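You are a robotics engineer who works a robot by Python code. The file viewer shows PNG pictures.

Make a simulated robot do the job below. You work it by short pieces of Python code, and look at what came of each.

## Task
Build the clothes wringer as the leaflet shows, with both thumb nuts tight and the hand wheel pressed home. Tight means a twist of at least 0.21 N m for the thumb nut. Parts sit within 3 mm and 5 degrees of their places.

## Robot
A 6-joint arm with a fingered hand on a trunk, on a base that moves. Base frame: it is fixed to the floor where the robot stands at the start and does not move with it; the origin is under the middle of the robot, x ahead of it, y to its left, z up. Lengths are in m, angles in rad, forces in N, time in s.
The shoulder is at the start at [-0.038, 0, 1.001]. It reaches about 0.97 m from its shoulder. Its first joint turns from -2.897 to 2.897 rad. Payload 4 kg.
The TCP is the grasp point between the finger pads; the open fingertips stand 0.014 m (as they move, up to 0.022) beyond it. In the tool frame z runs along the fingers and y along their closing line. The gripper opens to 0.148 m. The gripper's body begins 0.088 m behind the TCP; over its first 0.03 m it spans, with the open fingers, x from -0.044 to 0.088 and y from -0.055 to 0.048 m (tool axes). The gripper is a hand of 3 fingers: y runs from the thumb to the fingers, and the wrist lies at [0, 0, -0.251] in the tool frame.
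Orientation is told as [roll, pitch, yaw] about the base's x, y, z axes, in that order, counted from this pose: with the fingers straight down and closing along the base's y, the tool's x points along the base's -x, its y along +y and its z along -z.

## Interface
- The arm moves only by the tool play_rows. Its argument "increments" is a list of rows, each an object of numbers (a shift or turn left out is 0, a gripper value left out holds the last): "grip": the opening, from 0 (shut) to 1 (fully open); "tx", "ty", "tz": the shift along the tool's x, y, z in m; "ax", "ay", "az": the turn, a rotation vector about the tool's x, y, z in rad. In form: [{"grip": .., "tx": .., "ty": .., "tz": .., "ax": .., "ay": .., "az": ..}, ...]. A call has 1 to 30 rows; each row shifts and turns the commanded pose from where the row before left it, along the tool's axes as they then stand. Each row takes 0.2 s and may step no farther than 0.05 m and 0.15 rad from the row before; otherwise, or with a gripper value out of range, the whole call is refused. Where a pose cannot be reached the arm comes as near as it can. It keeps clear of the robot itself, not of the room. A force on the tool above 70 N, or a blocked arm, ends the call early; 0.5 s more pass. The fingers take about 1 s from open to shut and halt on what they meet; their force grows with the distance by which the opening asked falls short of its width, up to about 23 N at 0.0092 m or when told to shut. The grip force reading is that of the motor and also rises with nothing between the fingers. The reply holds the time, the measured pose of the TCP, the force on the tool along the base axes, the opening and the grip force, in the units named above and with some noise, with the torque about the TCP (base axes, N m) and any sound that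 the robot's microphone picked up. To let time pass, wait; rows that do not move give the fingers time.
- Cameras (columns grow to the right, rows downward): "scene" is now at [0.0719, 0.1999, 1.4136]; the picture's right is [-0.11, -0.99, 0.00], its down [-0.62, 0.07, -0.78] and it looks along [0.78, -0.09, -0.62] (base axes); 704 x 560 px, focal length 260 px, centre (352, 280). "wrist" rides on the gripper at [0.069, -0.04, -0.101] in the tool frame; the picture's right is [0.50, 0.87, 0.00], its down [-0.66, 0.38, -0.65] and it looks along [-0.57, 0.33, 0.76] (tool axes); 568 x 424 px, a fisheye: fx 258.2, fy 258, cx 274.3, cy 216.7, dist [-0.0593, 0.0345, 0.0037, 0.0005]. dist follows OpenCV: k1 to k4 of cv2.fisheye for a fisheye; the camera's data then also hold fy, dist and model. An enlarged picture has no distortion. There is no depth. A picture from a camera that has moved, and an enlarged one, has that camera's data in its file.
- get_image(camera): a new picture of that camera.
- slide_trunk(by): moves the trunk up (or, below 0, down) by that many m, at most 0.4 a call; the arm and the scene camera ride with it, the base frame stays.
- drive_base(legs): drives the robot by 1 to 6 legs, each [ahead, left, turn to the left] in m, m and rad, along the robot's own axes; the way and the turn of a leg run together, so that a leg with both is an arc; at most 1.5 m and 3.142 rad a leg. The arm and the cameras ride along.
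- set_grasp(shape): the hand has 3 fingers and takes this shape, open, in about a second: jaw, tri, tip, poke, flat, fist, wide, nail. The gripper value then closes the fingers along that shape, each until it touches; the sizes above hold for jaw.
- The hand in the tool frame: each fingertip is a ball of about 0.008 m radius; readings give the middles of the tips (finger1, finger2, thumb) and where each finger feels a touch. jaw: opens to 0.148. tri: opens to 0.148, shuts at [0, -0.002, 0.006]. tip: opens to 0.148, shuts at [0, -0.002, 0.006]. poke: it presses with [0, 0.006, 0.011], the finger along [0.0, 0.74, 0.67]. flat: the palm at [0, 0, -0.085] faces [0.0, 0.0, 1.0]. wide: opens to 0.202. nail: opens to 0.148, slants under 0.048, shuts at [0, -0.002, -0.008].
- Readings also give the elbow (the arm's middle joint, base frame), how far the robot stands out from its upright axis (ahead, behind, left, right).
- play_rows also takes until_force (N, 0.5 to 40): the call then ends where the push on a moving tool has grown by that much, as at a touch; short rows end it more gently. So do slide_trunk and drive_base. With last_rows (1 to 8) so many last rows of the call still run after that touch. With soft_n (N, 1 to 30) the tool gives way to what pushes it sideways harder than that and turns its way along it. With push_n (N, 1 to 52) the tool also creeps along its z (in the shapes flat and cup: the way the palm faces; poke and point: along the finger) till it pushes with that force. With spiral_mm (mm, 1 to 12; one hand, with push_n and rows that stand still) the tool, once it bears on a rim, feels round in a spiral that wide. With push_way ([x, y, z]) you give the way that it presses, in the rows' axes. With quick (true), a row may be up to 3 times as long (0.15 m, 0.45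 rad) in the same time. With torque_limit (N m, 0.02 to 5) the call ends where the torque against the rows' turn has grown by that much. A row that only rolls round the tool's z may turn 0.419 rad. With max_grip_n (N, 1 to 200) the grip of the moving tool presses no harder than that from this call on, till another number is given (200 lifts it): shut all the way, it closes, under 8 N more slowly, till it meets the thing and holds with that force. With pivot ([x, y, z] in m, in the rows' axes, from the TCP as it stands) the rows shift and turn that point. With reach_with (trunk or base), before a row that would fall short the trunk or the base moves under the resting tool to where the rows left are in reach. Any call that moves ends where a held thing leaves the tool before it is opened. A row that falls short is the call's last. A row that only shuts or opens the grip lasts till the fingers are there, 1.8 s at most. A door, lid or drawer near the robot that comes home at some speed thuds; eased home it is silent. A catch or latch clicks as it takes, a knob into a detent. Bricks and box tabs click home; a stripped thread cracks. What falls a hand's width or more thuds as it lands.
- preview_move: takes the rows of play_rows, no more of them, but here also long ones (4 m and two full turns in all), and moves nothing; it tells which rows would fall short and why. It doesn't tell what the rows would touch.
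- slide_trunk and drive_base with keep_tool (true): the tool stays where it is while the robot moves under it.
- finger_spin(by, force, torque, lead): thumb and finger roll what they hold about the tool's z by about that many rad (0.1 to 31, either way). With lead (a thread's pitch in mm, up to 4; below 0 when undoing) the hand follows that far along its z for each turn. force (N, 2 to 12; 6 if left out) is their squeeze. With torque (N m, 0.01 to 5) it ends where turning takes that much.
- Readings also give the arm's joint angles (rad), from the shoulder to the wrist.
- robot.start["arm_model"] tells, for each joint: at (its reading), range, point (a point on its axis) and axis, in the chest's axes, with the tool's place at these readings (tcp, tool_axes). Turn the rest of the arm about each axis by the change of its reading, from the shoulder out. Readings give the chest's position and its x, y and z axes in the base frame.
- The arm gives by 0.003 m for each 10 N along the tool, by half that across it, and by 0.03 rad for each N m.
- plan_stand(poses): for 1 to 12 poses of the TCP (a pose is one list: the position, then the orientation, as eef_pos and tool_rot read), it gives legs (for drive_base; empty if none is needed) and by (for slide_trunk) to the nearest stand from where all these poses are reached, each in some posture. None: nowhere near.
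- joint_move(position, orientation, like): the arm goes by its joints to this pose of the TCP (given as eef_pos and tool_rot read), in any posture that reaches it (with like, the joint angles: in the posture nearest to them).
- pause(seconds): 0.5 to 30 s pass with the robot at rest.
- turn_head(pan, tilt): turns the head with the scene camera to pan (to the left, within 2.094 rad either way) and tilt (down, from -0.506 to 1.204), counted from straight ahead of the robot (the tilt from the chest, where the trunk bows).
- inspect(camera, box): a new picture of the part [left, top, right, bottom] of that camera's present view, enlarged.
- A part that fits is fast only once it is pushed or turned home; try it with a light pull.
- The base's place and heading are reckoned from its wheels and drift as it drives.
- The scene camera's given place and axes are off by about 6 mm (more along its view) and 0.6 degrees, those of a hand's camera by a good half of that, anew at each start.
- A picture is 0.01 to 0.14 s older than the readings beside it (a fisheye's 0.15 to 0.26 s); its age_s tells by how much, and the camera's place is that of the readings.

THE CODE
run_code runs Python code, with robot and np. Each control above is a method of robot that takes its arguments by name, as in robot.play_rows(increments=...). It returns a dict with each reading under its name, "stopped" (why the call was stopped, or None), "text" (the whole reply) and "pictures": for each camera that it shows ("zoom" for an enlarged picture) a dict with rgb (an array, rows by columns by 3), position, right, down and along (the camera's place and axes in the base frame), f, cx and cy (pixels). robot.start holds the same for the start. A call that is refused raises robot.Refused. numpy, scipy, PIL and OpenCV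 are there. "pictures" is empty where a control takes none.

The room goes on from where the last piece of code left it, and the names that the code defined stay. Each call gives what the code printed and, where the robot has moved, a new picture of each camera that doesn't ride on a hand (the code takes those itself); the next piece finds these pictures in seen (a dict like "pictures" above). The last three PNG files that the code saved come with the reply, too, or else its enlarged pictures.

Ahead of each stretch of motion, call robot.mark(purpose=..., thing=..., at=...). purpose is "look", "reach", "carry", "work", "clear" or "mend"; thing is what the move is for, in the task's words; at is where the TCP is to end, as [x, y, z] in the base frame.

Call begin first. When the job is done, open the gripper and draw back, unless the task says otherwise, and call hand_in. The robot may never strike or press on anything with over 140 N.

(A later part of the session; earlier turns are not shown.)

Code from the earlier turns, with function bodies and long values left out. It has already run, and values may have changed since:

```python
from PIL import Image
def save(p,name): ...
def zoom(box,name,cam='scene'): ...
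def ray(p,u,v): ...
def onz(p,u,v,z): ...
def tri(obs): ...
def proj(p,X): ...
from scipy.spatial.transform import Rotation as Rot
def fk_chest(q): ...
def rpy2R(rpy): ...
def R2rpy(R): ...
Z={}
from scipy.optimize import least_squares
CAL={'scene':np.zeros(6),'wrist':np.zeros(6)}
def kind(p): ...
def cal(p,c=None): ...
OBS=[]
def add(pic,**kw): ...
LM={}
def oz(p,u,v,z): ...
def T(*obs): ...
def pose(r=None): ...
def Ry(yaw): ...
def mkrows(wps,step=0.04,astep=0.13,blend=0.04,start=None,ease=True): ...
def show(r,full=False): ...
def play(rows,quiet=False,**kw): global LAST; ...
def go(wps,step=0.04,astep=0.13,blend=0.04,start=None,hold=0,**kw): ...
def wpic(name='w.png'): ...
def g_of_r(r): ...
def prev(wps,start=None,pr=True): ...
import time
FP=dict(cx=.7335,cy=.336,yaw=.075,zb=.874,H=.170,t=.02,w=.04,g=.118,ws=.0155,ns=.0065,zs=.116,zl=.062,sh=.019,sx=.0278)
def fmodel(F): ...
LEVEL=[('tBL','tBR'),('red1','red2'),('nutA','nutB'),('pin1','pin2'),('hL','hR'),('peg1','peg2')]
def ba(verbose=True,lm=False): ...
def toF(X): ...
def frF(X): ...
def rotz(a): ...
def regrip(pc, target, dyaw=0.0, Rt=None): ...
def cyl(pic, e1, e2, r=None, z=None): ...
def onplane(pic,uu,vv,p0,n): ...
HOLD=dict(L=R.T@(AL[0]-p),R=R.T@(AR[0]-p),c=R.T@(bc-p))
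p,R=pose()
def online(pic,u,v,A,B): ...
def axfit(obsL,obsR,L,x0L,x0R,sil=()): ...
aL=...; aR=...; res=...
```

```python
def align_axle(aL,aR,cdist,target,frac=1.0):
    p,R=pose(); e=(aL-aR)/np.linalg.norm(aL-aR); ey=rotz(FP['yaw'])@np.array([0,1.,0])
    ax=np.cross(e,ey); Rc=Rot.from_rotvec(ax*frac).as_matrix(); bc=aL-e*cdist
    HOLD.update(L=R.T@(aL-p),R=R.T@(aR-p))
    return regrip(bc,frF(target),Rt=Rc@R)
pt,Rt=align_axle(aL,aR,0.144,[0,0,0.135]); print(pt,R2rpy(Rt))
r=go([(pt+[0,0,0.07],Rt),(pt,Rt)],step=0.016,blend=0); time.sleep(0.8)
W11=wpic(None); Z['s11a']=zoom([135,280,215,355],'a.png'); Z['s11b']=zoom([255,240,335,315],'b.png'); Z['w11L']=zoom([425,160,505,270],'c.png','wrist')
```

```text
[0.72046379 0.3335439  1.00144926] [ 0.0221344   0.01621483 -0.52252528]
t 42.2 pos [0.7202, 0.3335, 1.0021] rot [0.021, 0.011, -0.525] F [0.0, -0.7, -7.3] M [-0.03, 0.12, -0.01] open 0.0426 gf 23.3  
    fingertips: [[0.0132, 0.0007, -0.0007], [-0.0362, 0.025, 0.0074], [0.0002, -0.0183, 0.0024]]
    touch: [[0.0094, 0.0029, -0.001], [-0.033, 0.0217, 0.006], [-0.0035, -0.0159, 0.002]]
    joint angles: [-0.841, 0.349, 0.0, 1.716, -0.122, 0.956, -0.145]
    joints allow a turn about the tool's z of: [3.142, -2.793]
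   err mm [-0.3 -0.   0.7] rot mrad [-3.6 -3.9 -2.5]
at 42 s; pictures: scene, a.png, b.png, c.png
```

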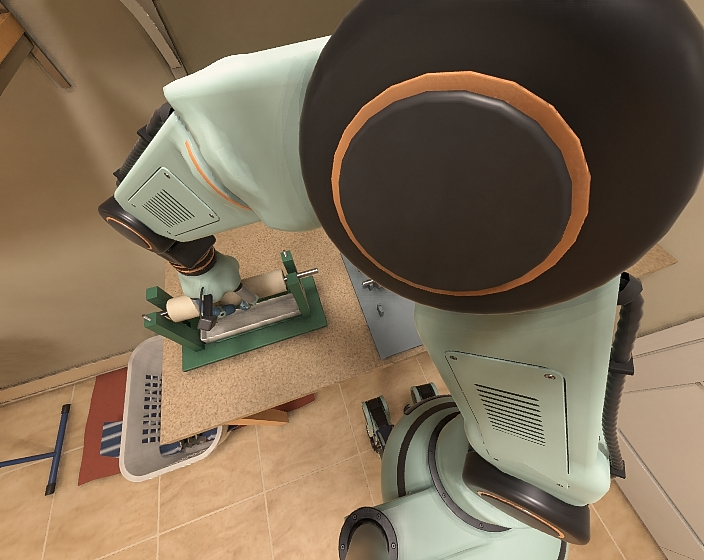

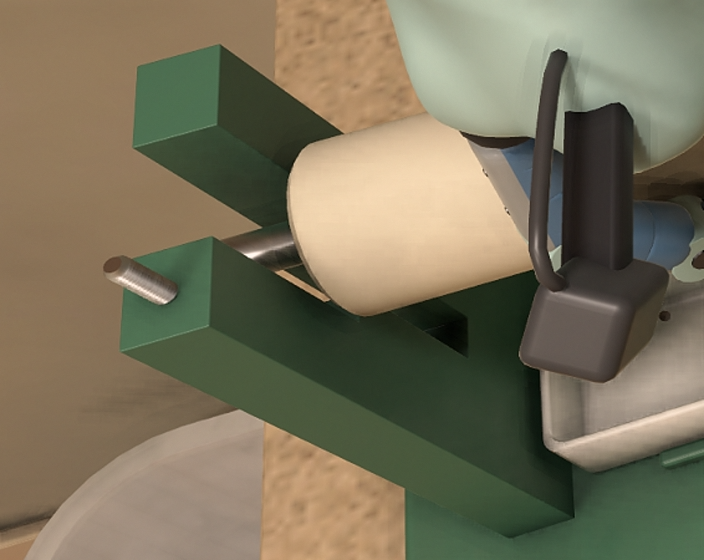

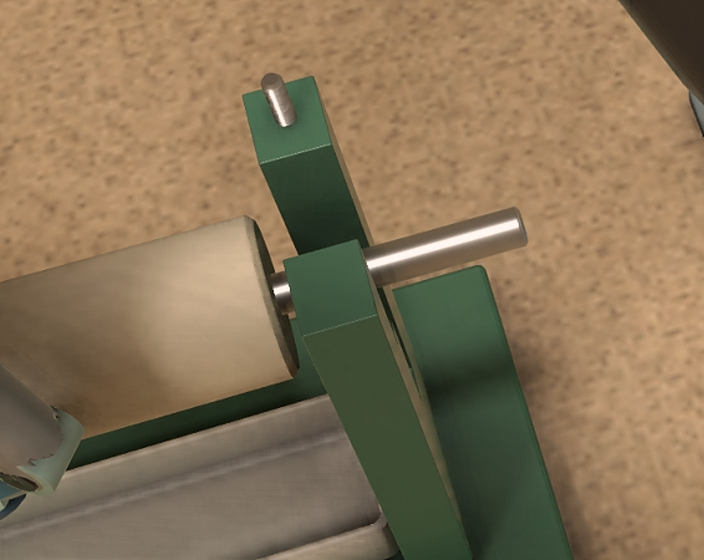

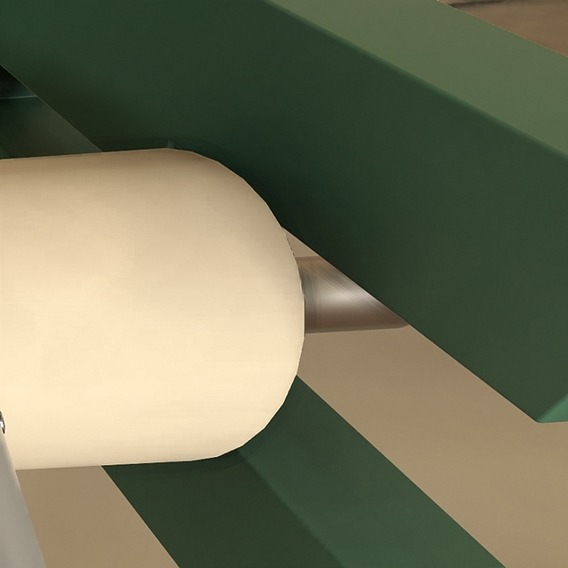

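```python
Z['w11R']=zoom([42,200,119,280],'b.png','wrist')
def draw(pic,name,segs=(),pts=(),scale=1):
    from PIL import ImageDraw
    im=Image.fromarray(pic['rgb']).resize((pic['rgb'].shape[1]*scale,pic['rgb'].shape[0]*scale),Image.LANCZOS); dr=ImageDraw.Draw(im); q=cal(pic)
    for s in segs:
        uv=(proj(q,np.array(s))+.5)*scale-.5; dr.line([tuple(x) for x in uv],fill=(255,0,0),width=1)
    for X in pts:
        u,v=(proj(q,X)[0]+.5)*scale-.5; dr.ellipse([u-2,v-2,u+2,v+2],outline=(0,255,255))
    im.save(name)
def circ(c,n,r,N=32):
    n=np.array(n,float)/np.linalg.norm(n); a=np.cross(n,[0.3,0.5,0.8]); a/=np.linalg.norm(a); b=np.cross(n,a)
    return [np.array(c)+r*(np.cos(t)*a+np.sin(t)*b) for t in np.linspace(0,2*np.pi,N)]
def rollersegs(aL,aR,l0=0.034,l1=0.254):
    e=(aR-aL)/np.linalg.norm(aR-aL); return [circ(aL,e,.006),circ(aR,e,.006),circ(aL+e*l0,e,.0238),circ(aL+e*l1,e,.0238),[aL,aR]]
p,R=pose(); aL=p+R@HOLD['L']; aR=p+R@HOLD['R']; print(toF(aL),toF(aR))
fp=[v for k,v in fmodel(FP).items()]
draw(Z['w11R'],'a.png',rollersegs(aL,aR),fp);draw(Z['w11L'],'b.png',rollersegs(aL,aR),fp);draw(Z['s11b'],'c.png',rollersegs(aL,aR),fp)
```

```text
[9.28028474e-05 1.43942495e-01 1.35137560e-01] [-0.0007177  -0.18197007  0.13640145]
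at 42 s; pictures: a.png, b.png, c.png
```

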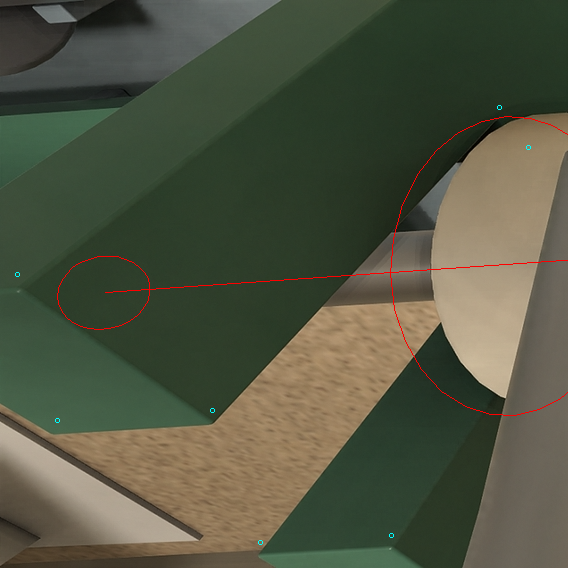

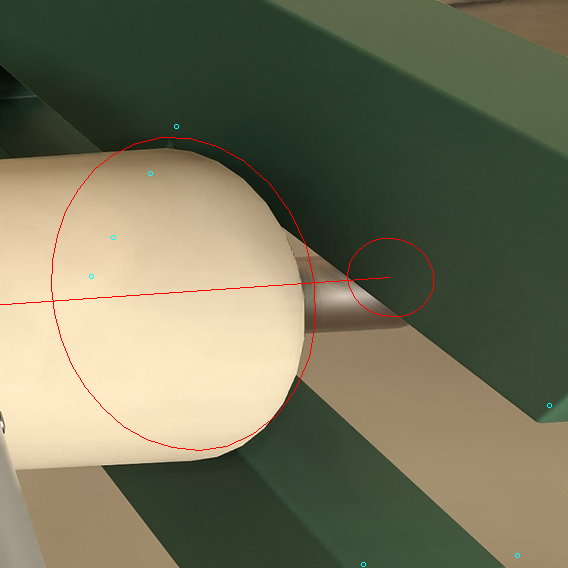

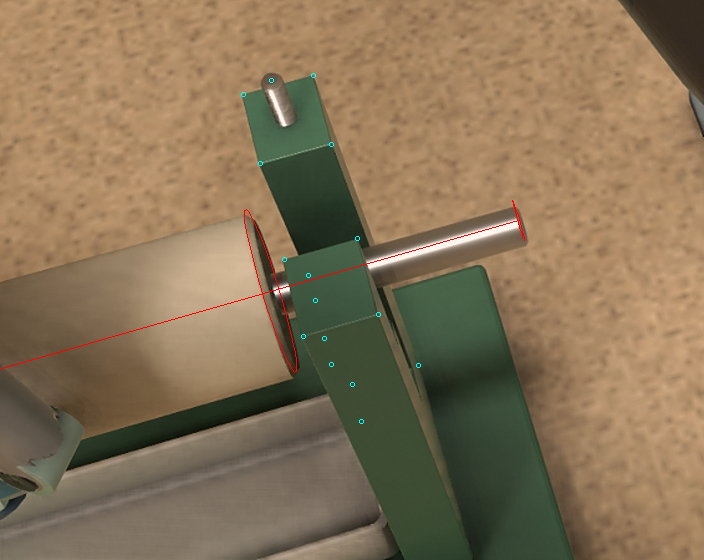

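```python
_cal0=cal
def cal(p,c=None):
    if c is None: c=CAL[kind(p)]+p.get('D',0)
    return _cal0(p,c)
def reloc(obs,pics=(),sp=0.002,sr=0.005):
    k=kind(obs[0][1])
    def f(x): return np.concatenate([proj(cal(p,CAL[k]+x),LM[n] if isinstance(n,str) else n)[0]-[u,v] for n,p,u,v in obs]+[x[:3]/sp,x[3:]/sr])
    s=least_squares(f,np.zeros(6),x_scale=.001)
    for p in [o[1] for o in obs]+list(pics): p['D']=s.x
    print('reloc',(s.x*1000).round(1),s.fun[:-6].round(1)); return s.x
Z['w11a']=zoom([90,60,220,190],'a.png','wrist'); Z['w11b']=zoom([345,45,475,175],'b.png','wrist')
draw(Z['w11a'],'a.png',[],fp);draw(Z['w11b'],'b.png',[],fp); draw(Z['s11a'],'c.png',rollersegs(aL,aR),fp)
```

```text
at 42 s; pictures: a.png, b.png, c.png
```

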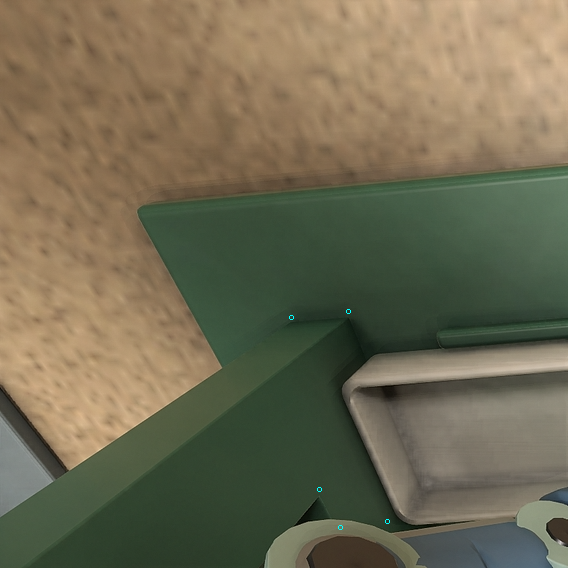

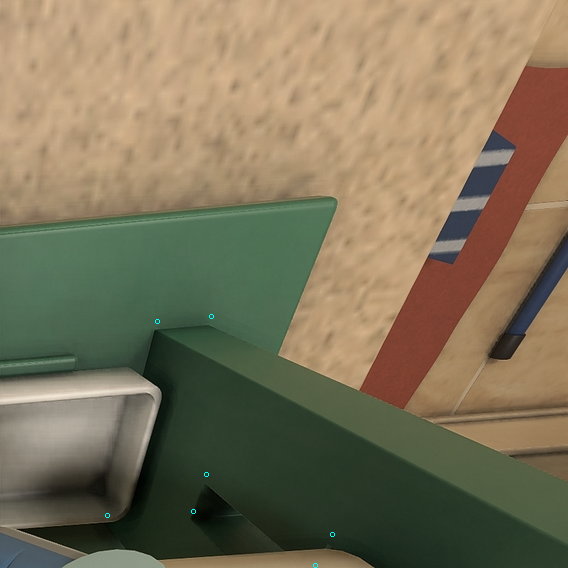

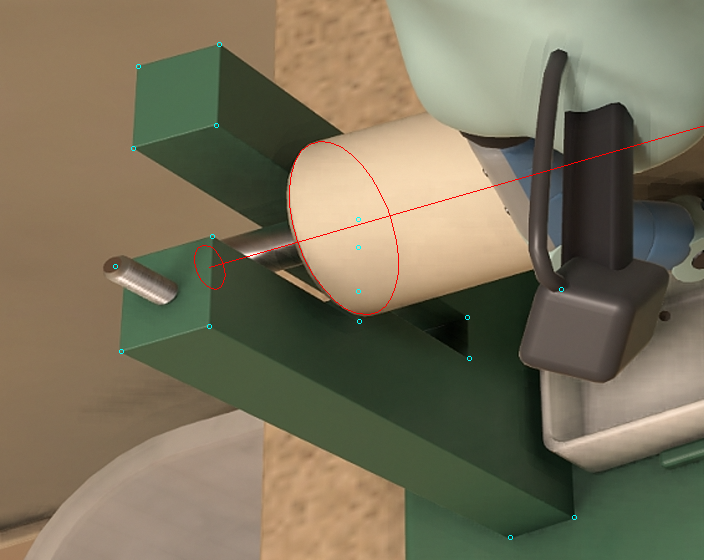

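```python
ob=[('footRi',Z['w11a'],348,319),('footRo',Z['w11a'],291,322),('RsbF',Z['w11a'],319,498),('footLi',Z['w11b'],155,329),('footLo',Z['w11b'],208,325),('sbF',Z['w11b'],205,484),('sbB',Z['w11b'],191,521),
('R_if',Z['w11R'],18,291),('R_ib',Z['w11R'],213,423),('R_ob',Z['w11R'],55,434),('RB_if',Z['w11R'],391,547),('RB_of',Z['w11R'],258,553),('L_ib',Z['w11L'],540,422)]
D=reloc(ob)
aL2,aR2,res=axfit([],[(Z['s11b'],521,226)],0.3255,aL,aR,
 sil=[(Z['w11L'],.0237,[(5,159),(160,148),(25,468),(190,461)]),(Z['w11L'],.0059,[(305,257),(315,333),(385,328)]),(Z['w11R'],.0059,[(400,232),(430,231),(335,306),(430,300)]),
      (Z['s11b'],.0237,[(5,281),(235,217),(90,437),(280,381)]),(Z['s11b'],.0059,[(375,245),(505,208),(385,285),(515,248)]),(Z['s11a'],.0237,[(320,140),(420,114),(385,312),(520,273)])])
print(toF(aL2),toF(aR2),res)
```

```text
reloc [-0.4 -1.5 -0.5  3.1  3.4 -1.7] [ 0.9 -0.7  0.6  1.3  0.2 -2.1  0.2  0.8  0.6  0.2 -0.6 -2.  -0.2 -2.4
  0.5 -1.3 -0.8  1.1  0.6 -0.3 -1.1  0.4  0.4  1.8 -0.4  0.7]
[-0.00037587  0.14307033  0.13543547] [ 0.00148106 -0.18238004  0.13006335] [-0.1 -0.4  0.   0.9  1.1 -0.2  0.5  0.  -0.3 -0.8  0.3 -0.2 -0.2 -0.4
  0.7  1.3  1.2  0.6 -0.1  0.4 -0.1 -0.   2.6  1.3  0.4  0.6]
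at 42 s; pictures: none, as the robot has not moved
```

```python
pt,Rt=align_axle(aL2,aR2,0.144,[0,0,0.124]); print(pt,R2rpy(Rt))
r=go([(pt,Rt),(pt-[0,0,0.064],Rt)],step=0.005,blend=0,until_force=6)
r=play([{},{}]); p,R=pose(); print(toF(p+R@HOLD['L']),toF(p+R@HOLD['R']))
W12=wpic(); Z['s12a']=zoom([145,285,225,360],'a.png'); Z['s12b']=zoom([255,245,345,325],'b.png')
```

```text
[0.71966476 0.33447341 0.99309269] [ 0.00738081  0.00167718 -0.53079129]
t 45.9 pos [0.7191, 0.3343, 0.9357] rot [0.012, 0.004, -0.527] F [-4.0, 0.1, -7.4] M [-0.01, 0.08, -0.09] open 0.0421 gf 23.0 STOP stopped in row 16: the force on the tool changed by as much as was asked; the commanded pose now lies on the row's line, as far along as the tool got
    fingertips: [[0.0132, -0.0008, -0.0012], [-0.0362, 0.025, 0.0074], [0.0003, -0.0183, 0.0027]]
    touch: [[0.0095, 0.0032, -0.0008], [-0.0319, 0.0216, 0.0061], [-0.0037, -0.0158, 0.0023]]
    joint angles: [-0.833, 0.449, 0.0, 1.77, -0.15, 0.812, -0.117]
    joints allow a turn about the tool's z of: [3.142, -2.793]
    stopped in row 16: the force on the tool changed by as much as was asked; the commanded pose now lies on the row's line, as far along as the tool got
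   err mm [-0.6 -0.2  6.6] rot mrad [ 5.2 -0.3  3.8]
t 46.5 pos [0.7191, 0.3344, 0.9357] rot [0.012, 0.004, -0.529] F [-2.9, -1.2, -6.2] M [0.01, 0.09, -0.12] open 0.0424 gf 23.2  
    mean force: [-2.6, -0.37, -6.08]
    fingertips: [[0.0132, -0.0008, -0.0012], [-0.0362, 0.025, 0.0074], [0.0003, -0.0183, 0.0027]]
    touch: [[0.0085, 0.0025, -0.0013], [-0.0319, 0.0223, 0.0055], [-0.0036, -0.0154, 0.002]]
    joint angles: [-0.831, 0.449, 0.0, 1.77, -0.148, 0.812, -0.117]
    joints allow a turn about the tool's z of: [3.142, -2.793]
[-0.00083029  0.14399732  0.06737291] [-0.00025081 -0.18149789  0.06570553]
at 46 s; pictures: scene, w.png, a.png, b.png
```

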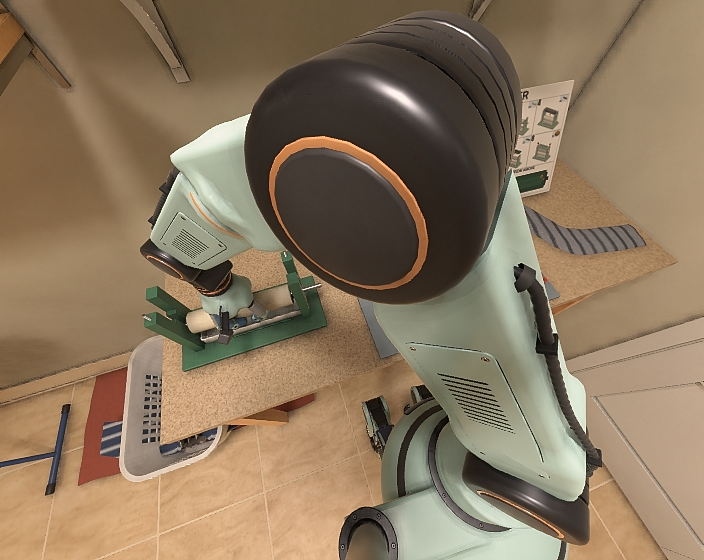

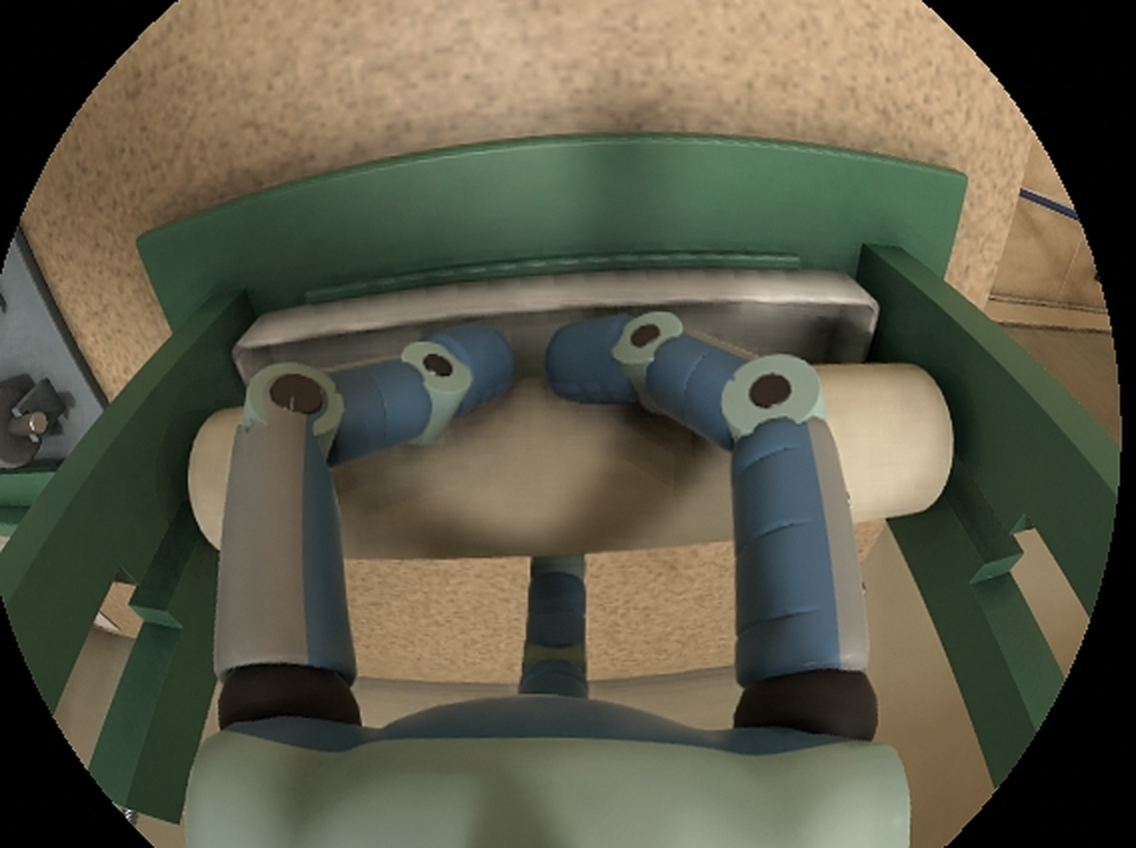

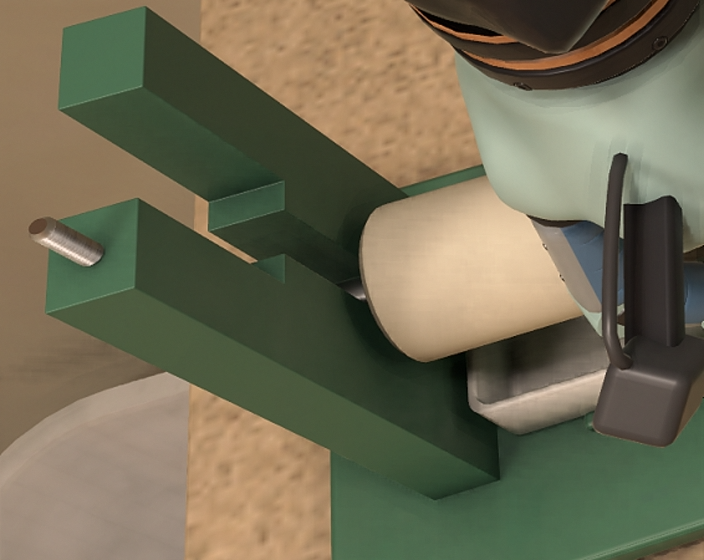

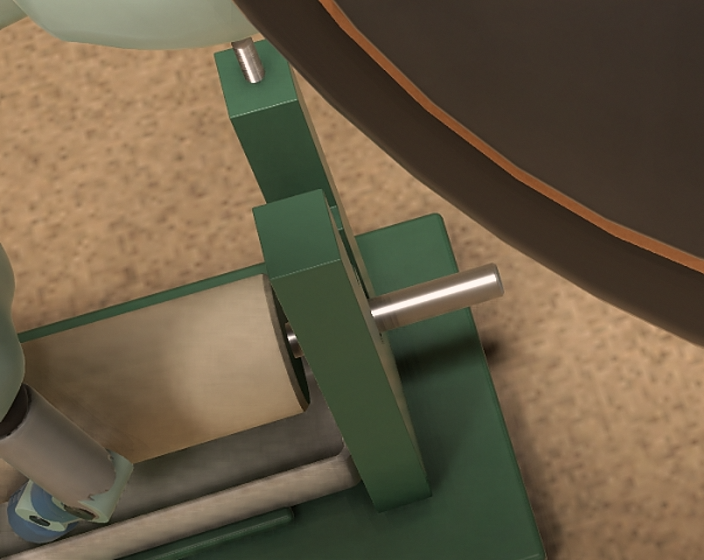

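```python
A=frF([0,0,0.066]);B=frF([0,1,0.066])
print('right end',online(Z['s12b'],497,280,A,B),'face',online(Z['s12b'],286,341,A,B))
p,R=pose()
r=go([(p+[-0.0006,0,-0.005],R)],step=0.002,blend=0,until_force=8)
r=play([{},{}])
Z['s12a']=zoom([145,285,225,360],'a.png'); Z['s12b']=zoom([255,245,345,325],'b.png')
```

```text
right end -0.18154596204177395 face -0.10881434134540661
t 47.8 pos [0.719, 0.3343, 0.9354] rot [0.014, 0.001, -0.534] F [0.0, -1.1, -4.3] M [-0.02, 0.07, -0.09] open 0.0418 gf 22.9 STOP stopped in row 4: the force on the tool changed by as much as was asked; the commanded pose now lies on the row's line, as far along as the tool got
    fingertips: [[0.0128, 0.0009, -0.0008], [-0.0362, 0.025, 0.0074], [0.0009, -0.0174, 0.0027]]
    touch: [[0.0093, 0.0026, -0.0022], [-0.0325, 0.023, 0.0063], [-0.0043, -0.0153, 0.0016]]
    joint angles: [-0.833, 0.449, 0.0, 1.773, -0.152, 0.806, -0.112]
    joints allow a turn about the tool's z of: [3.142, -2.793]
    stopped in row 4: the force on the tool changed by as much as was asked; the commanded pose now lies on the row's line, as far along as the tool got
   err mm [ 0.5 -0.1  4.7] rot mrad [ 0.2 -3.6 -5. ]
t 48.7 pos [0.719, 0.3343, 0.9354] rot [0.014, 0.001, -0.534] F [-0.3, -1.0, -4.2] M [0.01, 0.04, -0.09] open 0.0418 gf 23.0  
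    mean force: [-0.14, -0.58, -3.91]
    fingertips: [[0.0133, 0.0005, -0.0012], [-0.0362, 0.025, 0.0074], [0.0009, -0.0174, 0.0027]]
    touch: [[0.0084, 0.0034, -0.0014], [-0.0322, 0.0227, 0.0063], [-0.0041, -0.0153, 0.0017]]
    joint angles: [-0.833, 0.449, 0.0, 1.773, -0.152, 0.808, -0.113]
    joints allow a turn about the tool's z of: [3.142, -2.793]
at 49 s; pictures: scene, a.png, b.png
```

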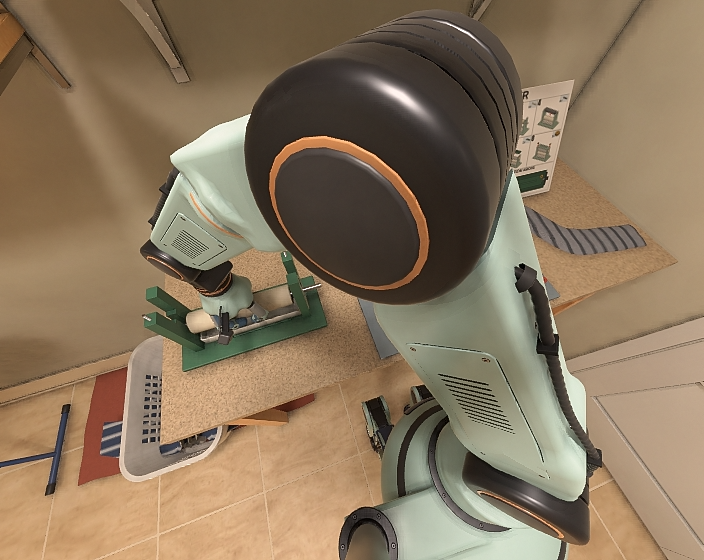

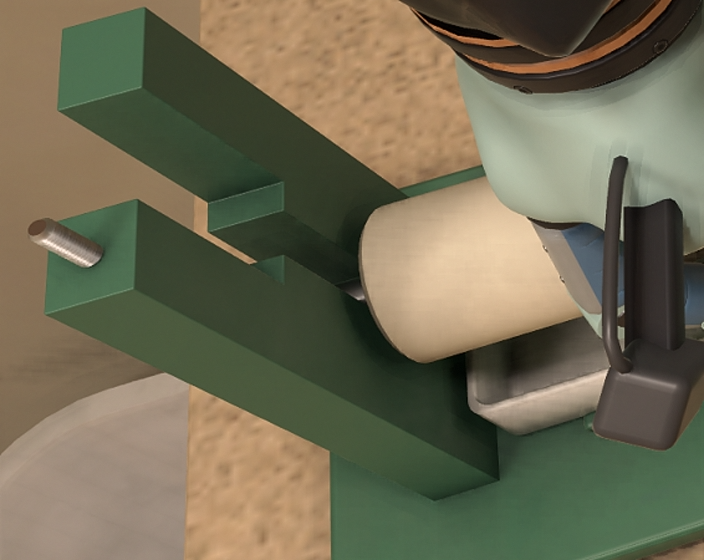

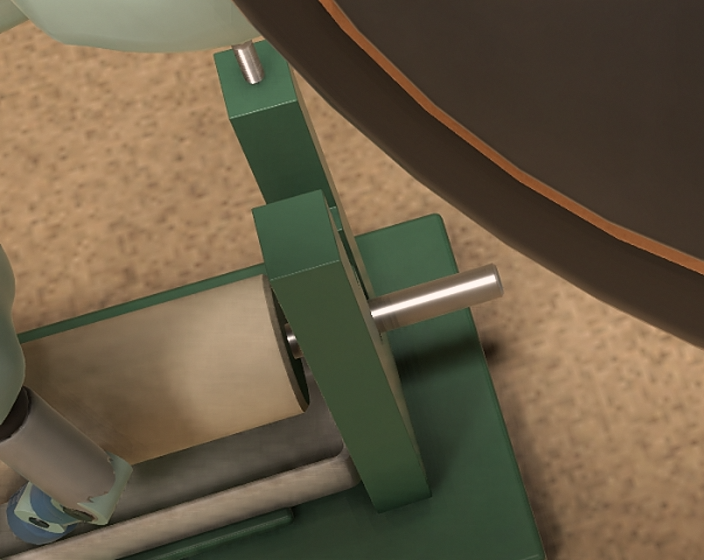

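```python
p,R=pose()
robot.mark(purpose='clear',thing='lower (cream) roller',at=[float(p[0]),float(p[1]),1.09])
r=play([{'grip':0.575}])
th=0.064; ex=np.array([np.cos(th),np.sin(th),0]); ey=np.array([-np.sin(th),np.cos(th),0])
rc=np.array([0.7575,-0.092,0.8955]); pg=rc+0.0125*ex+[0,0,0.0045]; Rg=Ry(-np.pi/2+th)
p,R=pose()
r=go([(p+[0,0,0.05],R),([p[0],p[1]-0.005,1.09],Ry(-0.6))],blend=0)
time.sleep(0.4); Z['s13a']=zoom([145,285,225,360],'a.png'); Z['s13b']=zoom([255,245,345,325],'b.png')
robot.mark(purpose='reach',thing='upper (grey) roller',at=pg.tolist())
wp=[([0.745,0.10,1.095],Ry(-1.1)),([pg[0],pg[1]+0.02,1.02],Rg),(pg+[0,0,0.055],Rg)]
prev(wp)
r=go(wp,blend=0.08,step=0.042); time.sleep(0.6)
W13=wpic()
```

```text
t 50.2 pos [0.7197, 0.3335, 0.9348] rot [0.016, -0.002, -0.529] F [0.5, 0.2, -0.3] M [-0.01, -0.05, -0.02] open 0.0854 gf 0.0  
    mean force: [-0.45, 0.1, -0.54]
    fingertips: [[0.0443, 0.0253, 0.0062], [-0.0439, 0.0252, 0.0062], [0.0003, -0.0502, 0.0064]]
    joint angles: [-0.833, 0.449, 0.0, 1.773, -0.154, 0.805, -0.113]
    joints allow a turn about the tool's z of: [3.142, -2.793]
t 51.8 pos [0.7212, 0.3281, 1.0894] rot [-0.005, 0.005, -0.6] F [-0.6, -1.1, -0.2] M [-0.02, -0.01, 0.01] open 0.085 gf 0.1  
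    fingertips: [[0.0443, 0.0253, 0.0062], [-0.0439, 0.0252, 0.0062], [0.0003, -0.0502, 0.0064]]
    joint angles: [-0.859, 0.271, 0.0, 1.571, -0.124, 1.206, -0.077]
    joints allow a turn about the tool's z of: [2.967, -2.793]
   err mm [ 1.5 -0.4 -0.6] rot mrad [-1.3  6.9  0. ]
every row is in reach
t 54.8 pos [0.7689, -0.0918, 0.9548] rot [0.001, -0.002, -1.506] F [-0.1, 0.4, 0.5] M [-0.02, 0.0, -0.02] open 0.085 gf 0.0  
    fingertips: [[0.0443, 0.0253, 0.0062], [-0.0439, 0.0252, 0.0062], [0.0003, -0.0502, 0.0064]]
    joint angles: [0.143, 0.162, 0.0, 2.11, 0.031, 0.712, -0.236]
    joints allow a turn about the tool's z of: [3.142, -2.793]
   err mm [-1.1 -0.6 -0.2] rot mrad [-1.9 -1.1  0.8]
at 55 s; pictures: scene, a.png, b.png, w.png
```

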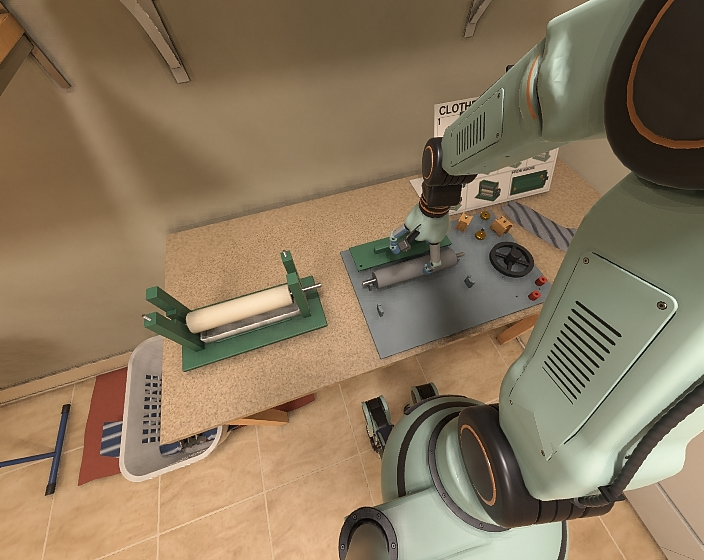

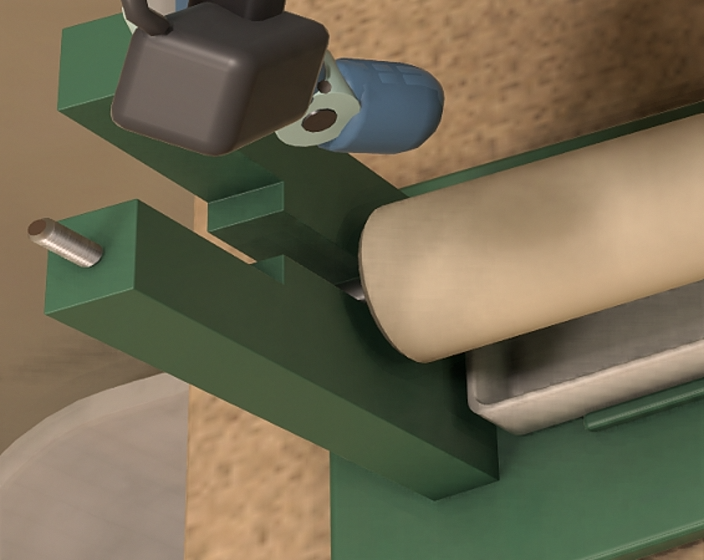

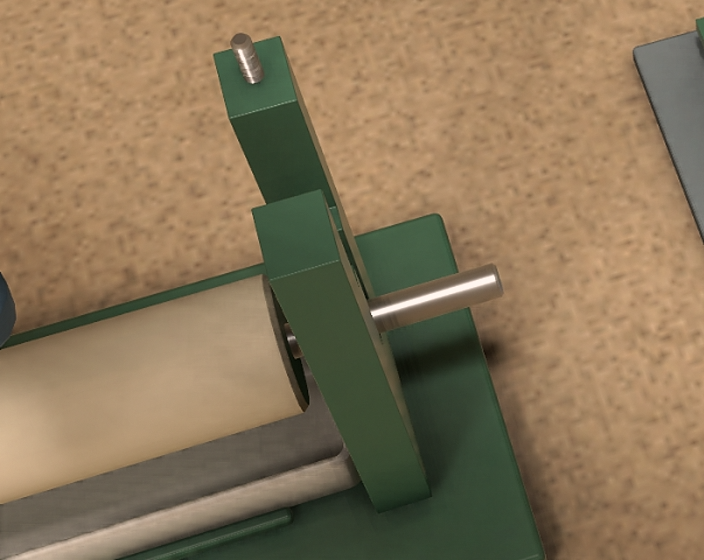

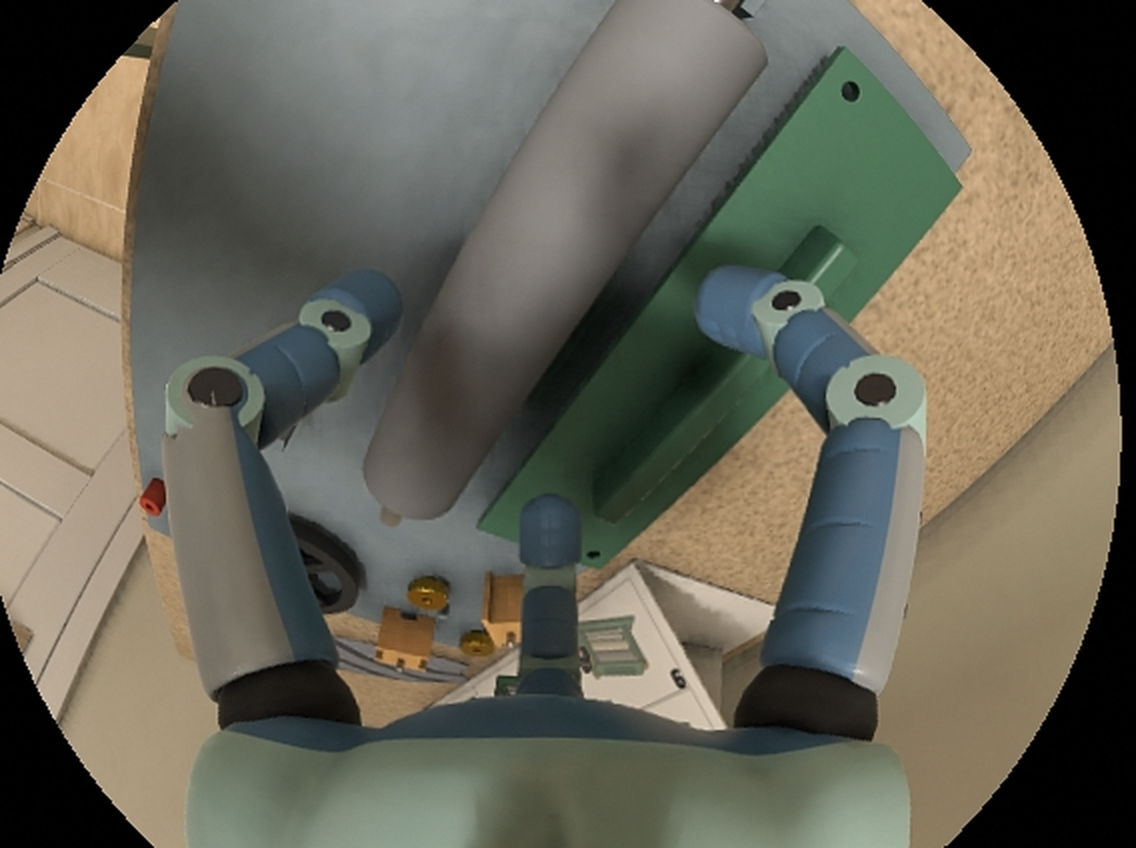

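```python
Z['w13a']=zoom([180,265,310,350],'a.png','wrist'); Z['w13b']=zoom([345,0,490,130],'b.png','wrist'); Z['w13c']=zoom([170,60,370,270],'c.png','wrist')
```

```text
at 55 s; pictures: a.png, b.png, c.png
```

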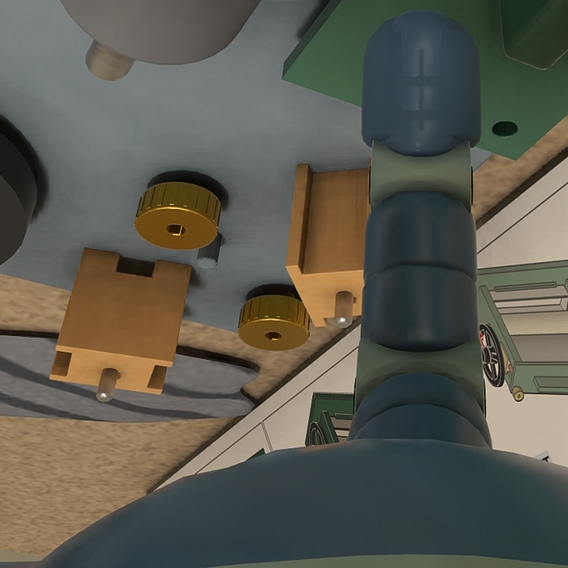

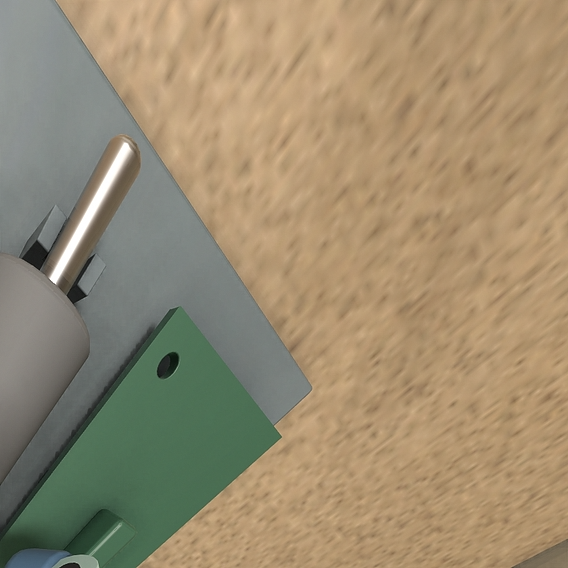

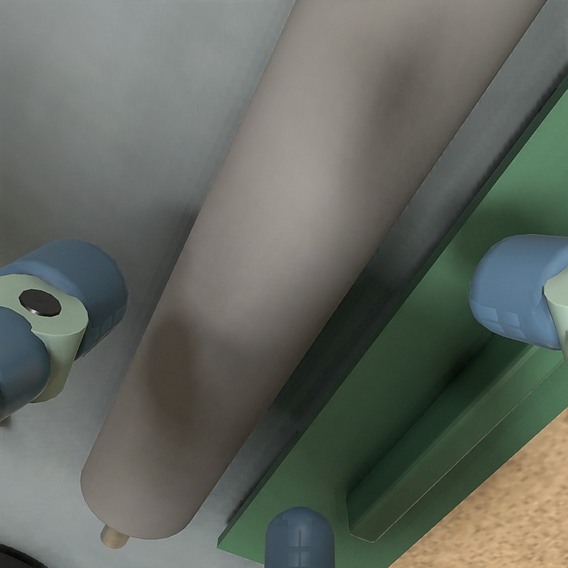

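```python
add(Z['w13a'],nutA=(176,230),nutB=(273,336),pin1=(343,321),pin2=(105,394),hR=(505,129),tBR=(515,160))
add(Z['w13b'],hL=(168,365),tBL=(281,436))
for n,p_,u,v in ob: OBS.append((n,p_,float(u),float(v)))
import inspect as _i
def ba(verbose=True,lm=False,SP=np.array([.001]*3+[.003]*3)):
    fm=fmodel(FP); fk=list(FP)
    names=sorted({o[0] for o in OBS if sum(x[0]==o[0] for x in OBS)>1 and o[0] not in fm})
    X0=[LM[k] if k in LM else tri([(cal(p),u,v) for n,p,u,v in OBS if n==k])[0] for k in names]
    ob=[o for o in OBS if o[0] in names or o[0] in fm]
    pics={}
    for o in ob: pics.setdefault(id(o[1]),(o[1],[]))[1].append(o)
    poses={};pk={}
    for pid,(p,_) in pics.items():
        key=None
        for kk in poses:
            if kk[0]==kind(p) and np.linalg.norm(np.array(kk[1:])-p['position'])<0.0015: key=kk
        if key is None: key=(kind(p),)+tuple(p['position']); poses[key]=len(poses)
        pk[pid]=poses[key]
    nP=len(poses); o1=12+6*nP; o2=o1+len(fk)
    def f(x,det=False):
        cs={'scene':x[:6],'wrist':x[6:12]}; D=x[12:o1].reshape(-1,6); X=dict(zip(names,x[o2:].reshape(-1,3))); X.update(fmodel(dict(zip(fk,x[o1:o2])))); res=[];dd=[]
        for pid,(p,os_) in pics.items():
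            q=cal(p,cs[kind(p)]+D[pk[pid]]); uv=proj(q,np.array([X[o[0]] for o in os_]))-np.array([o[2:] for o in os_]); res.append(uv.ravel()/1.0)
            if det: dd+= [(o[0],kind(p),pk[pid],e.round(1).tolist()) for o,e in zip(os_,uv)]
        if det: return dd
        res+= [x[:3]/np.array([.004,.004,.007]),x[3:6]/.007,x[6:9]/.0025,x[9:12]/.004,(D/SP).ravel(),[(X[a][2]-X[b][2])/.0002 for a,b in LEVEL]]
        return np.concatenate(res)
    s=least_squares(f,np.concatenate([CAL['scene'],CAL['wrist'],np.zeros(6*nP),list(FP.values()),np.ravel(X0)]),x_scale=0.001)
    CAL['scene']=s.x[:6]+s.x[12:18];CAL['wrist']=s.x[6:12]; FP.update(zip(fk,s.x[o1:o2]))
    for p in list(Z.values()):
        for kk,i in poses.items():
            if kind(p)=='wrist'==kk[0] and np.linalg.norm(np.array(kk[1:])-p['position'])<0.0015: p['D']=s.x[12+6*i:18+6*i]
    sd=np.sqrt(np.diag(np.linalg.inv(s.jac.T@s.jac)))
    for i,k in enumerate(names): LM[k]=s.x[o2:].reshape(-1,3)[i]
    LM.update(fmodel(FP))
    if verbose:
        print('cost',s.cost,'n',len(ob)); print('scene',(CAL['scene']*1000).round(1),(sd[:6]*1000).round(1)); print('wrist',(CAL['wrist']*1000).round(1),(sd[6:12]*1000).round(1))
        print({k:(round(float(FP[k]),4),round(float(e*1000),1)) for k,e in zip(fk,sd[o1:o2])})
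        if lm:
            for k in names: print(k,LM[k].round(4))
        print('big',[d for d in f(s.x,True) if np.abs(d[3]).max()>2.5])
        for k,i in poses.items(): print('pose dev',k[0],np.round(k[1:],2),(s.x[12+6*i:18+6*i]*1000).round(1).tolist())
ba(lm=True)
print(cyl(Z['w13c'],[(296,2),(92,450)],[(544,2),(198,515)],r=0.0238))
print(T((Z['roll'],85,342),(Z['w13b'],126,147)),T((Z['small'],133,365),(Z['waxle'],168,468),(Z['w13a'],108,60)))
```

```text
cost 72.19700487709981 n 132
scene [ 1.4 -4.2  7.1 -2.3 -7.1  5.9] [1.6 1.8 2.4 2.9 2.9 3. ]
wrist [ 0.6 -0.7 -0.6 -0.9 -5.4 -0. ] [1.1 1.7 1.9 1.4 1.8 1.8]
{'cx': (0.7369, 1.3), 'cy': (0.3379, 1.2), 'yaw': (0.0706, 1.8), 'zb': (0.8696, 2.5), 'H': (0.1723, 0.4), 't': (0.0196, 0.1), 'w': (0.04, 0.1), 'g': (0.1189, 0.3), 'ws': (0.0158, 0.1), 'ns': (0.0068, 0.1), 'zs': (0.113, 0.4), 'zl': (0.0588, 0.2), 'sh': (0.0177, 0.2), 'sx': (0.0281, 0.2)}
hL [0.8081 0.0402 0.8841]
hR [ 0.8812 -0.2122  0.8841]
knob [ 0.727  -0.3682  0.9027]
nutA [ 0.8253 -0.3273  0.8804]
nutB [ 0.8915 -0.3797  0.8805]
peg1 [ 0.6842 -0.3227  0.8697]
peg2 [ 0.6283 -0.397   0.8697]
pin1 [ 0.8763 -0.2958  0.9108]
pin2 [ 0.8341 -0.3955  0.9107]
red1 [ 0.6121 -0.3642  0.8852]
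red2 [ 0.6454 -0.4056  0.8852]
tBL [0.8739 0.0561 0.8846]
tBR [ 0.8931 -0.2229  0.8846]
big []
pose dev scene [0.44 0.16 1.48] [0.1, -0.2, 0.1, -0.4, -1.1, 0.9]
pose dev wrist [ 0.63 -0.24  1.37] [-0.1, 0.5, -0.3, 1.4, 1.1, -1.4]
pose dev wrist [ 0.52 -0.23  1.06] [-0.2, -0.7, 0.9, -1.0, -0.3, -2.9]
pose dev wrist [0.64 0.32 1.21] [-0.3, -0.3, 2.0, -0.7, -4.4, 7.1]
pose dev wrist [0.64 0.32 1.  ] [0.7, 0.5, -1.5, -2.1, -0.1, -1.4]
pose dev wrist [ 0.73 -0.02  1.05] [-0.1, 1.1, -1.0, -1.1, 0.2, -0.3]
pose dev wrist [0.64 0.33 1.1 ] [0.1, -1.2, -0.1, 2.9, 0.4, -1.3]
(array([ 0.754 , -0.0264,  0.8933]), array([ 0.0645, -0.9976,  0.0266]), np.float64(0.0238))
(array([0.74664391, 0.05117003, 0.89830841]), [0.0005, 0.0005]) (array([ 0.76782631, -0.23561303,  0.89381744]), [0.0005, 0.0, 0.0006])
at 55 s; pictures: none, as the robot has not moved
```

```python
r=go([([0.7700,-0.0915,0.9000],Rg)],step=0.02)
r=play([{'grip':0.2}])
r=play([{},{}])
robot.mark(purpose='carry',thing='upper (grey) roller',at=[0.749,0.339,0.99])
p,R=pose()
r=go([(p+[0,0,0.045],Rg)],step=0.015,hold=2)
W14=wpic(); Z['s14']=zoom([350,215,490,315],'b.png')
```

```text
t 56.0 pos [0.7727, -0.0899, 0.9009] rot [0.001, -0.004, -1.506] F [0.4, 0.3, 0.1] M [0.0, 0.03, 0.01] open 0.085 gf 0.1  
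    fingertips: [[0.0443, 0.0253, 0.0062], [-0.0439, 0.0252, 0.0062], [0.0003, -0.0502, 0.0064]]
    joint angles: [0.136, 0.276, 0.0, 2.14, 0.035, 0.569, -0.234]
    joints allow a turn about the tool's z of: [3.142, -2.793]
   err mm [2.7 1.6 0.9] rot mrad [-3.9 -1.3  0.8]
t 57.8 pos [0.773, -0.09, 0.9009] rot [0.004, -0.003, -1.504] F [0.1, -0.6, -1.4] M [-0.01, -0.11, 0.0] open 0.0522 gf 22.6  
    mean force: [-0.19, 0.07, -0.2]
    fingertips: [[0.0107, 0.0153, 0.0018], [-0.0126, 0.0152, 0.0013], [0.0006, -0.0414, 0.0063]]
    touch: [[0.0111, 0.0095, 0.0007], [-0.0124, 0.0088, 0.0008], [0.0004, -0.0378, 0.0044]]
    joint angles: [0.136, 0.274, 0.0, 2.143, 0.035, 0.565, -0.236]
    joints allow a turn about the tool's z of: [3.142, -2.793]
t 58.4 pos [0.7727, -0.0898, 0.9008] rot [0.0, 0.001, -1.513] F [0.3, 0.1, -1.5] M [0.01, -0.09, 0.0] open 0.0518 gf 22.8  
    mean force: [0.06, -0.01, -0.79]
    fingertips: [[0.0107, 0.0153, 0.0018], [-0.0112, 0.0155, 0.0002], [0.0006, -0.0414, 0.0063]]
    touch: [[0.0111, 0.0093, 0.0012], [-0.0109, 0.01, 0.0005], [-0.0003, -0.0378, 0.004]]
    joint angles: [0.138, 0.278, 0.0, 2.138, 0.037, 0.572, -0.229]
    joints allow a turn about the tool's z of: [3.142, -2.793]
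t 60.7 pos [0.7695, -0.0919, 0.9454] rot [0.002, -0.003, -1.507] F [0.2, -0.2, -7.2] M [0.03, -0.08, -0.01] open 0.0512 gf 23.2  
    mean force: [-0.04, 0.26, -6.92]
    fingertips: [[0.0096, 0.015, 0.0012], [-0.0112, 0.0155, 0.0002], [0.0006, -0.0414, 0.0063]]
    touch: [[0.0102, 0.0091, 0.0006], [-0.0115, 0.0086, 0.0009], [-0.0007, -0.038, 0.0042]]
    joint angles: [0.14, 0.18, 0.0, 2.117, 0.033, 0.691, -0.234]
    joints allow a turn about the tool's z of: [3.142, -2.793]
   err mm [-3.2 -2.1 -0.4] rot mrad [-2.9 -2.2 -0.2]
at 61 s; pictures: scene, w.png, b.png
```

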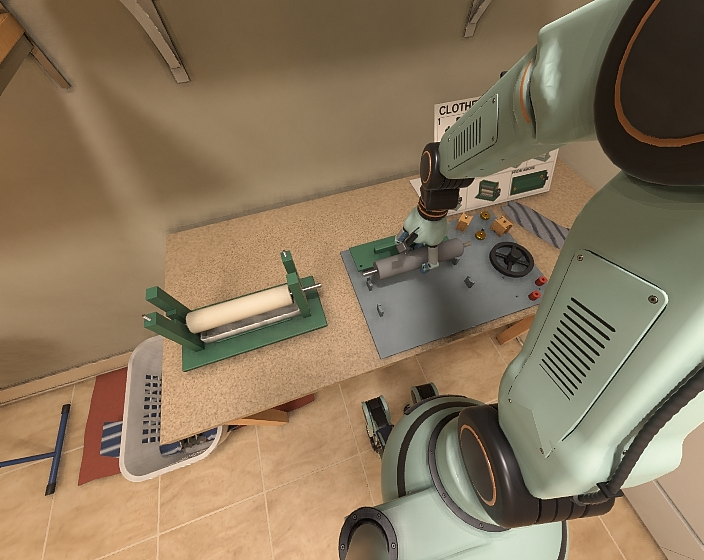

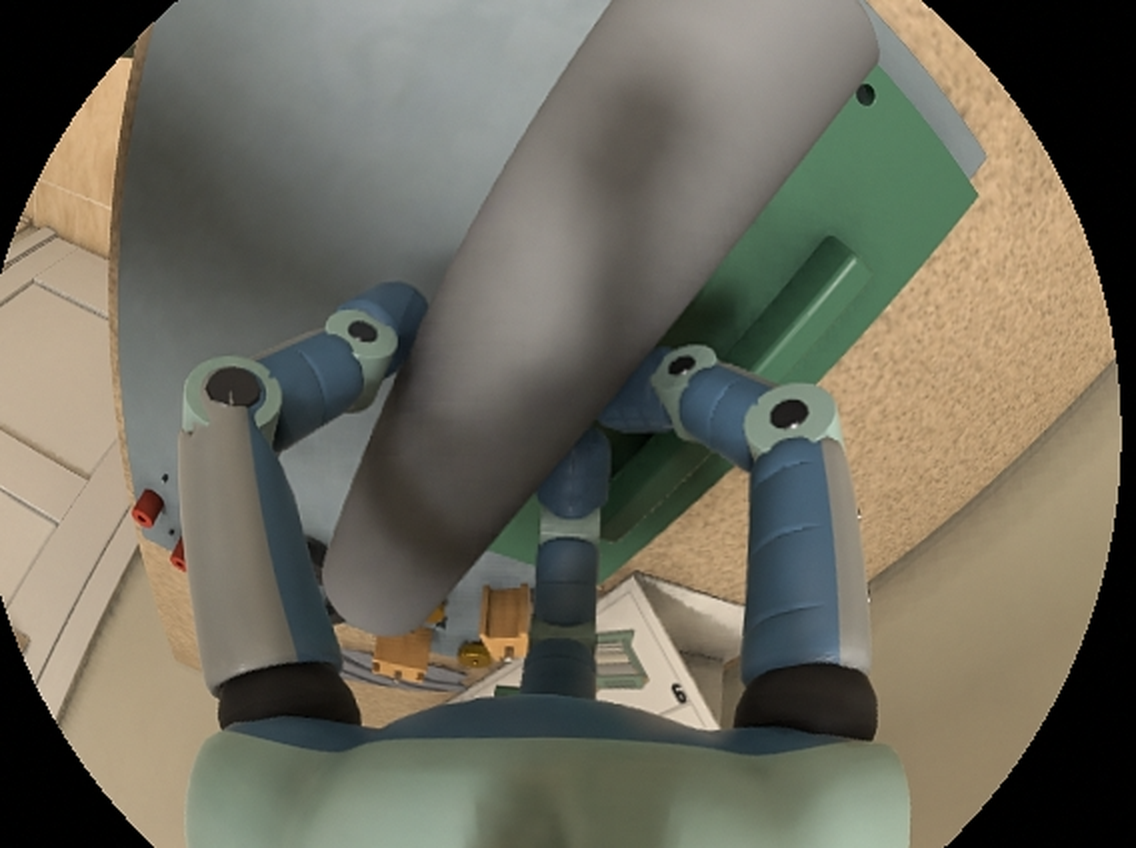

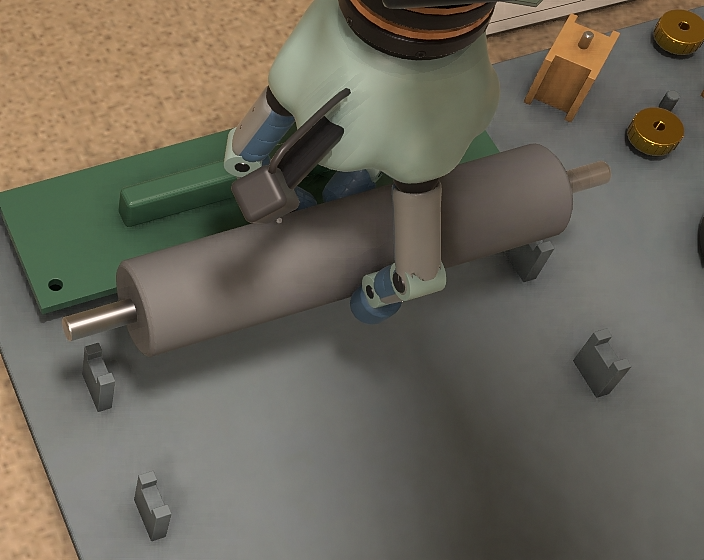

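```python
p,R=pose()
HOLD=dict(L=np.array([0.1425,-0.0145,0.003]),R=np.array([-0.1455,-0.0145,0.003]))
draw(Z['s14'],'c.png',rollersegs(p+R@HOLD['L'],p+R@HOLD['R']))
pt,Rt=align_axle(p+R@HOLD['L'],p+R@HOLD['R'],0.144,[0,0,0.225]); print(pt,R2rpy(Rt))
wp=[([0.765,-0.08,1.03],R),([0.755,0.03,1.105],),(pt+[0,-0.04,0.006],Rt),(pt,Rt)]
prev(wp)
r=go(wp,blend=0.07,step=0.032); time.sleep(0.8)
W15=wpic(); Z['s15a']=zoom([105,262,205,358],'a.png'); Z['s15b']=zoom([235,215,335,310],'b.png')
```

```text
[0.75122331 0.34043572 1.09767482] [ 1.98974220e-03 -2.78826218e-08 -1.50016156e+00]
every row is in reach
t 64.6 pos [0.7495, 0.3428, 1.1005] rot [-0.004, 0.002, -1.498] F [0.1, -0.3, -6.6] M [0.0, -0.05, 0.04] open 0.0509 gf 22.7  
    fingertips: [[0.01, 0.0133, 0.0006], [-0.0084, 0.0142, 0.0007], [0.0006, -0.0414, 0.0063]]
    touch: [[0.0098, 0.0082, 0.0009], [-0.0092, 0.0087, 0.0001], [-0.0001, -0.038, 0.0035]]
    joint angles: [-0.84, 0.34, 0.0, 1.429, -0.117, 1.271, 0.791]
    joints allow a turn about the tool's z of: [2.094, -3.665]
   err mm [-1.7  2.4  2.8] rot mrad [1.6 6.1 2.2]
at 65 s; pictures: scene, w.png, a.png, b.png
```

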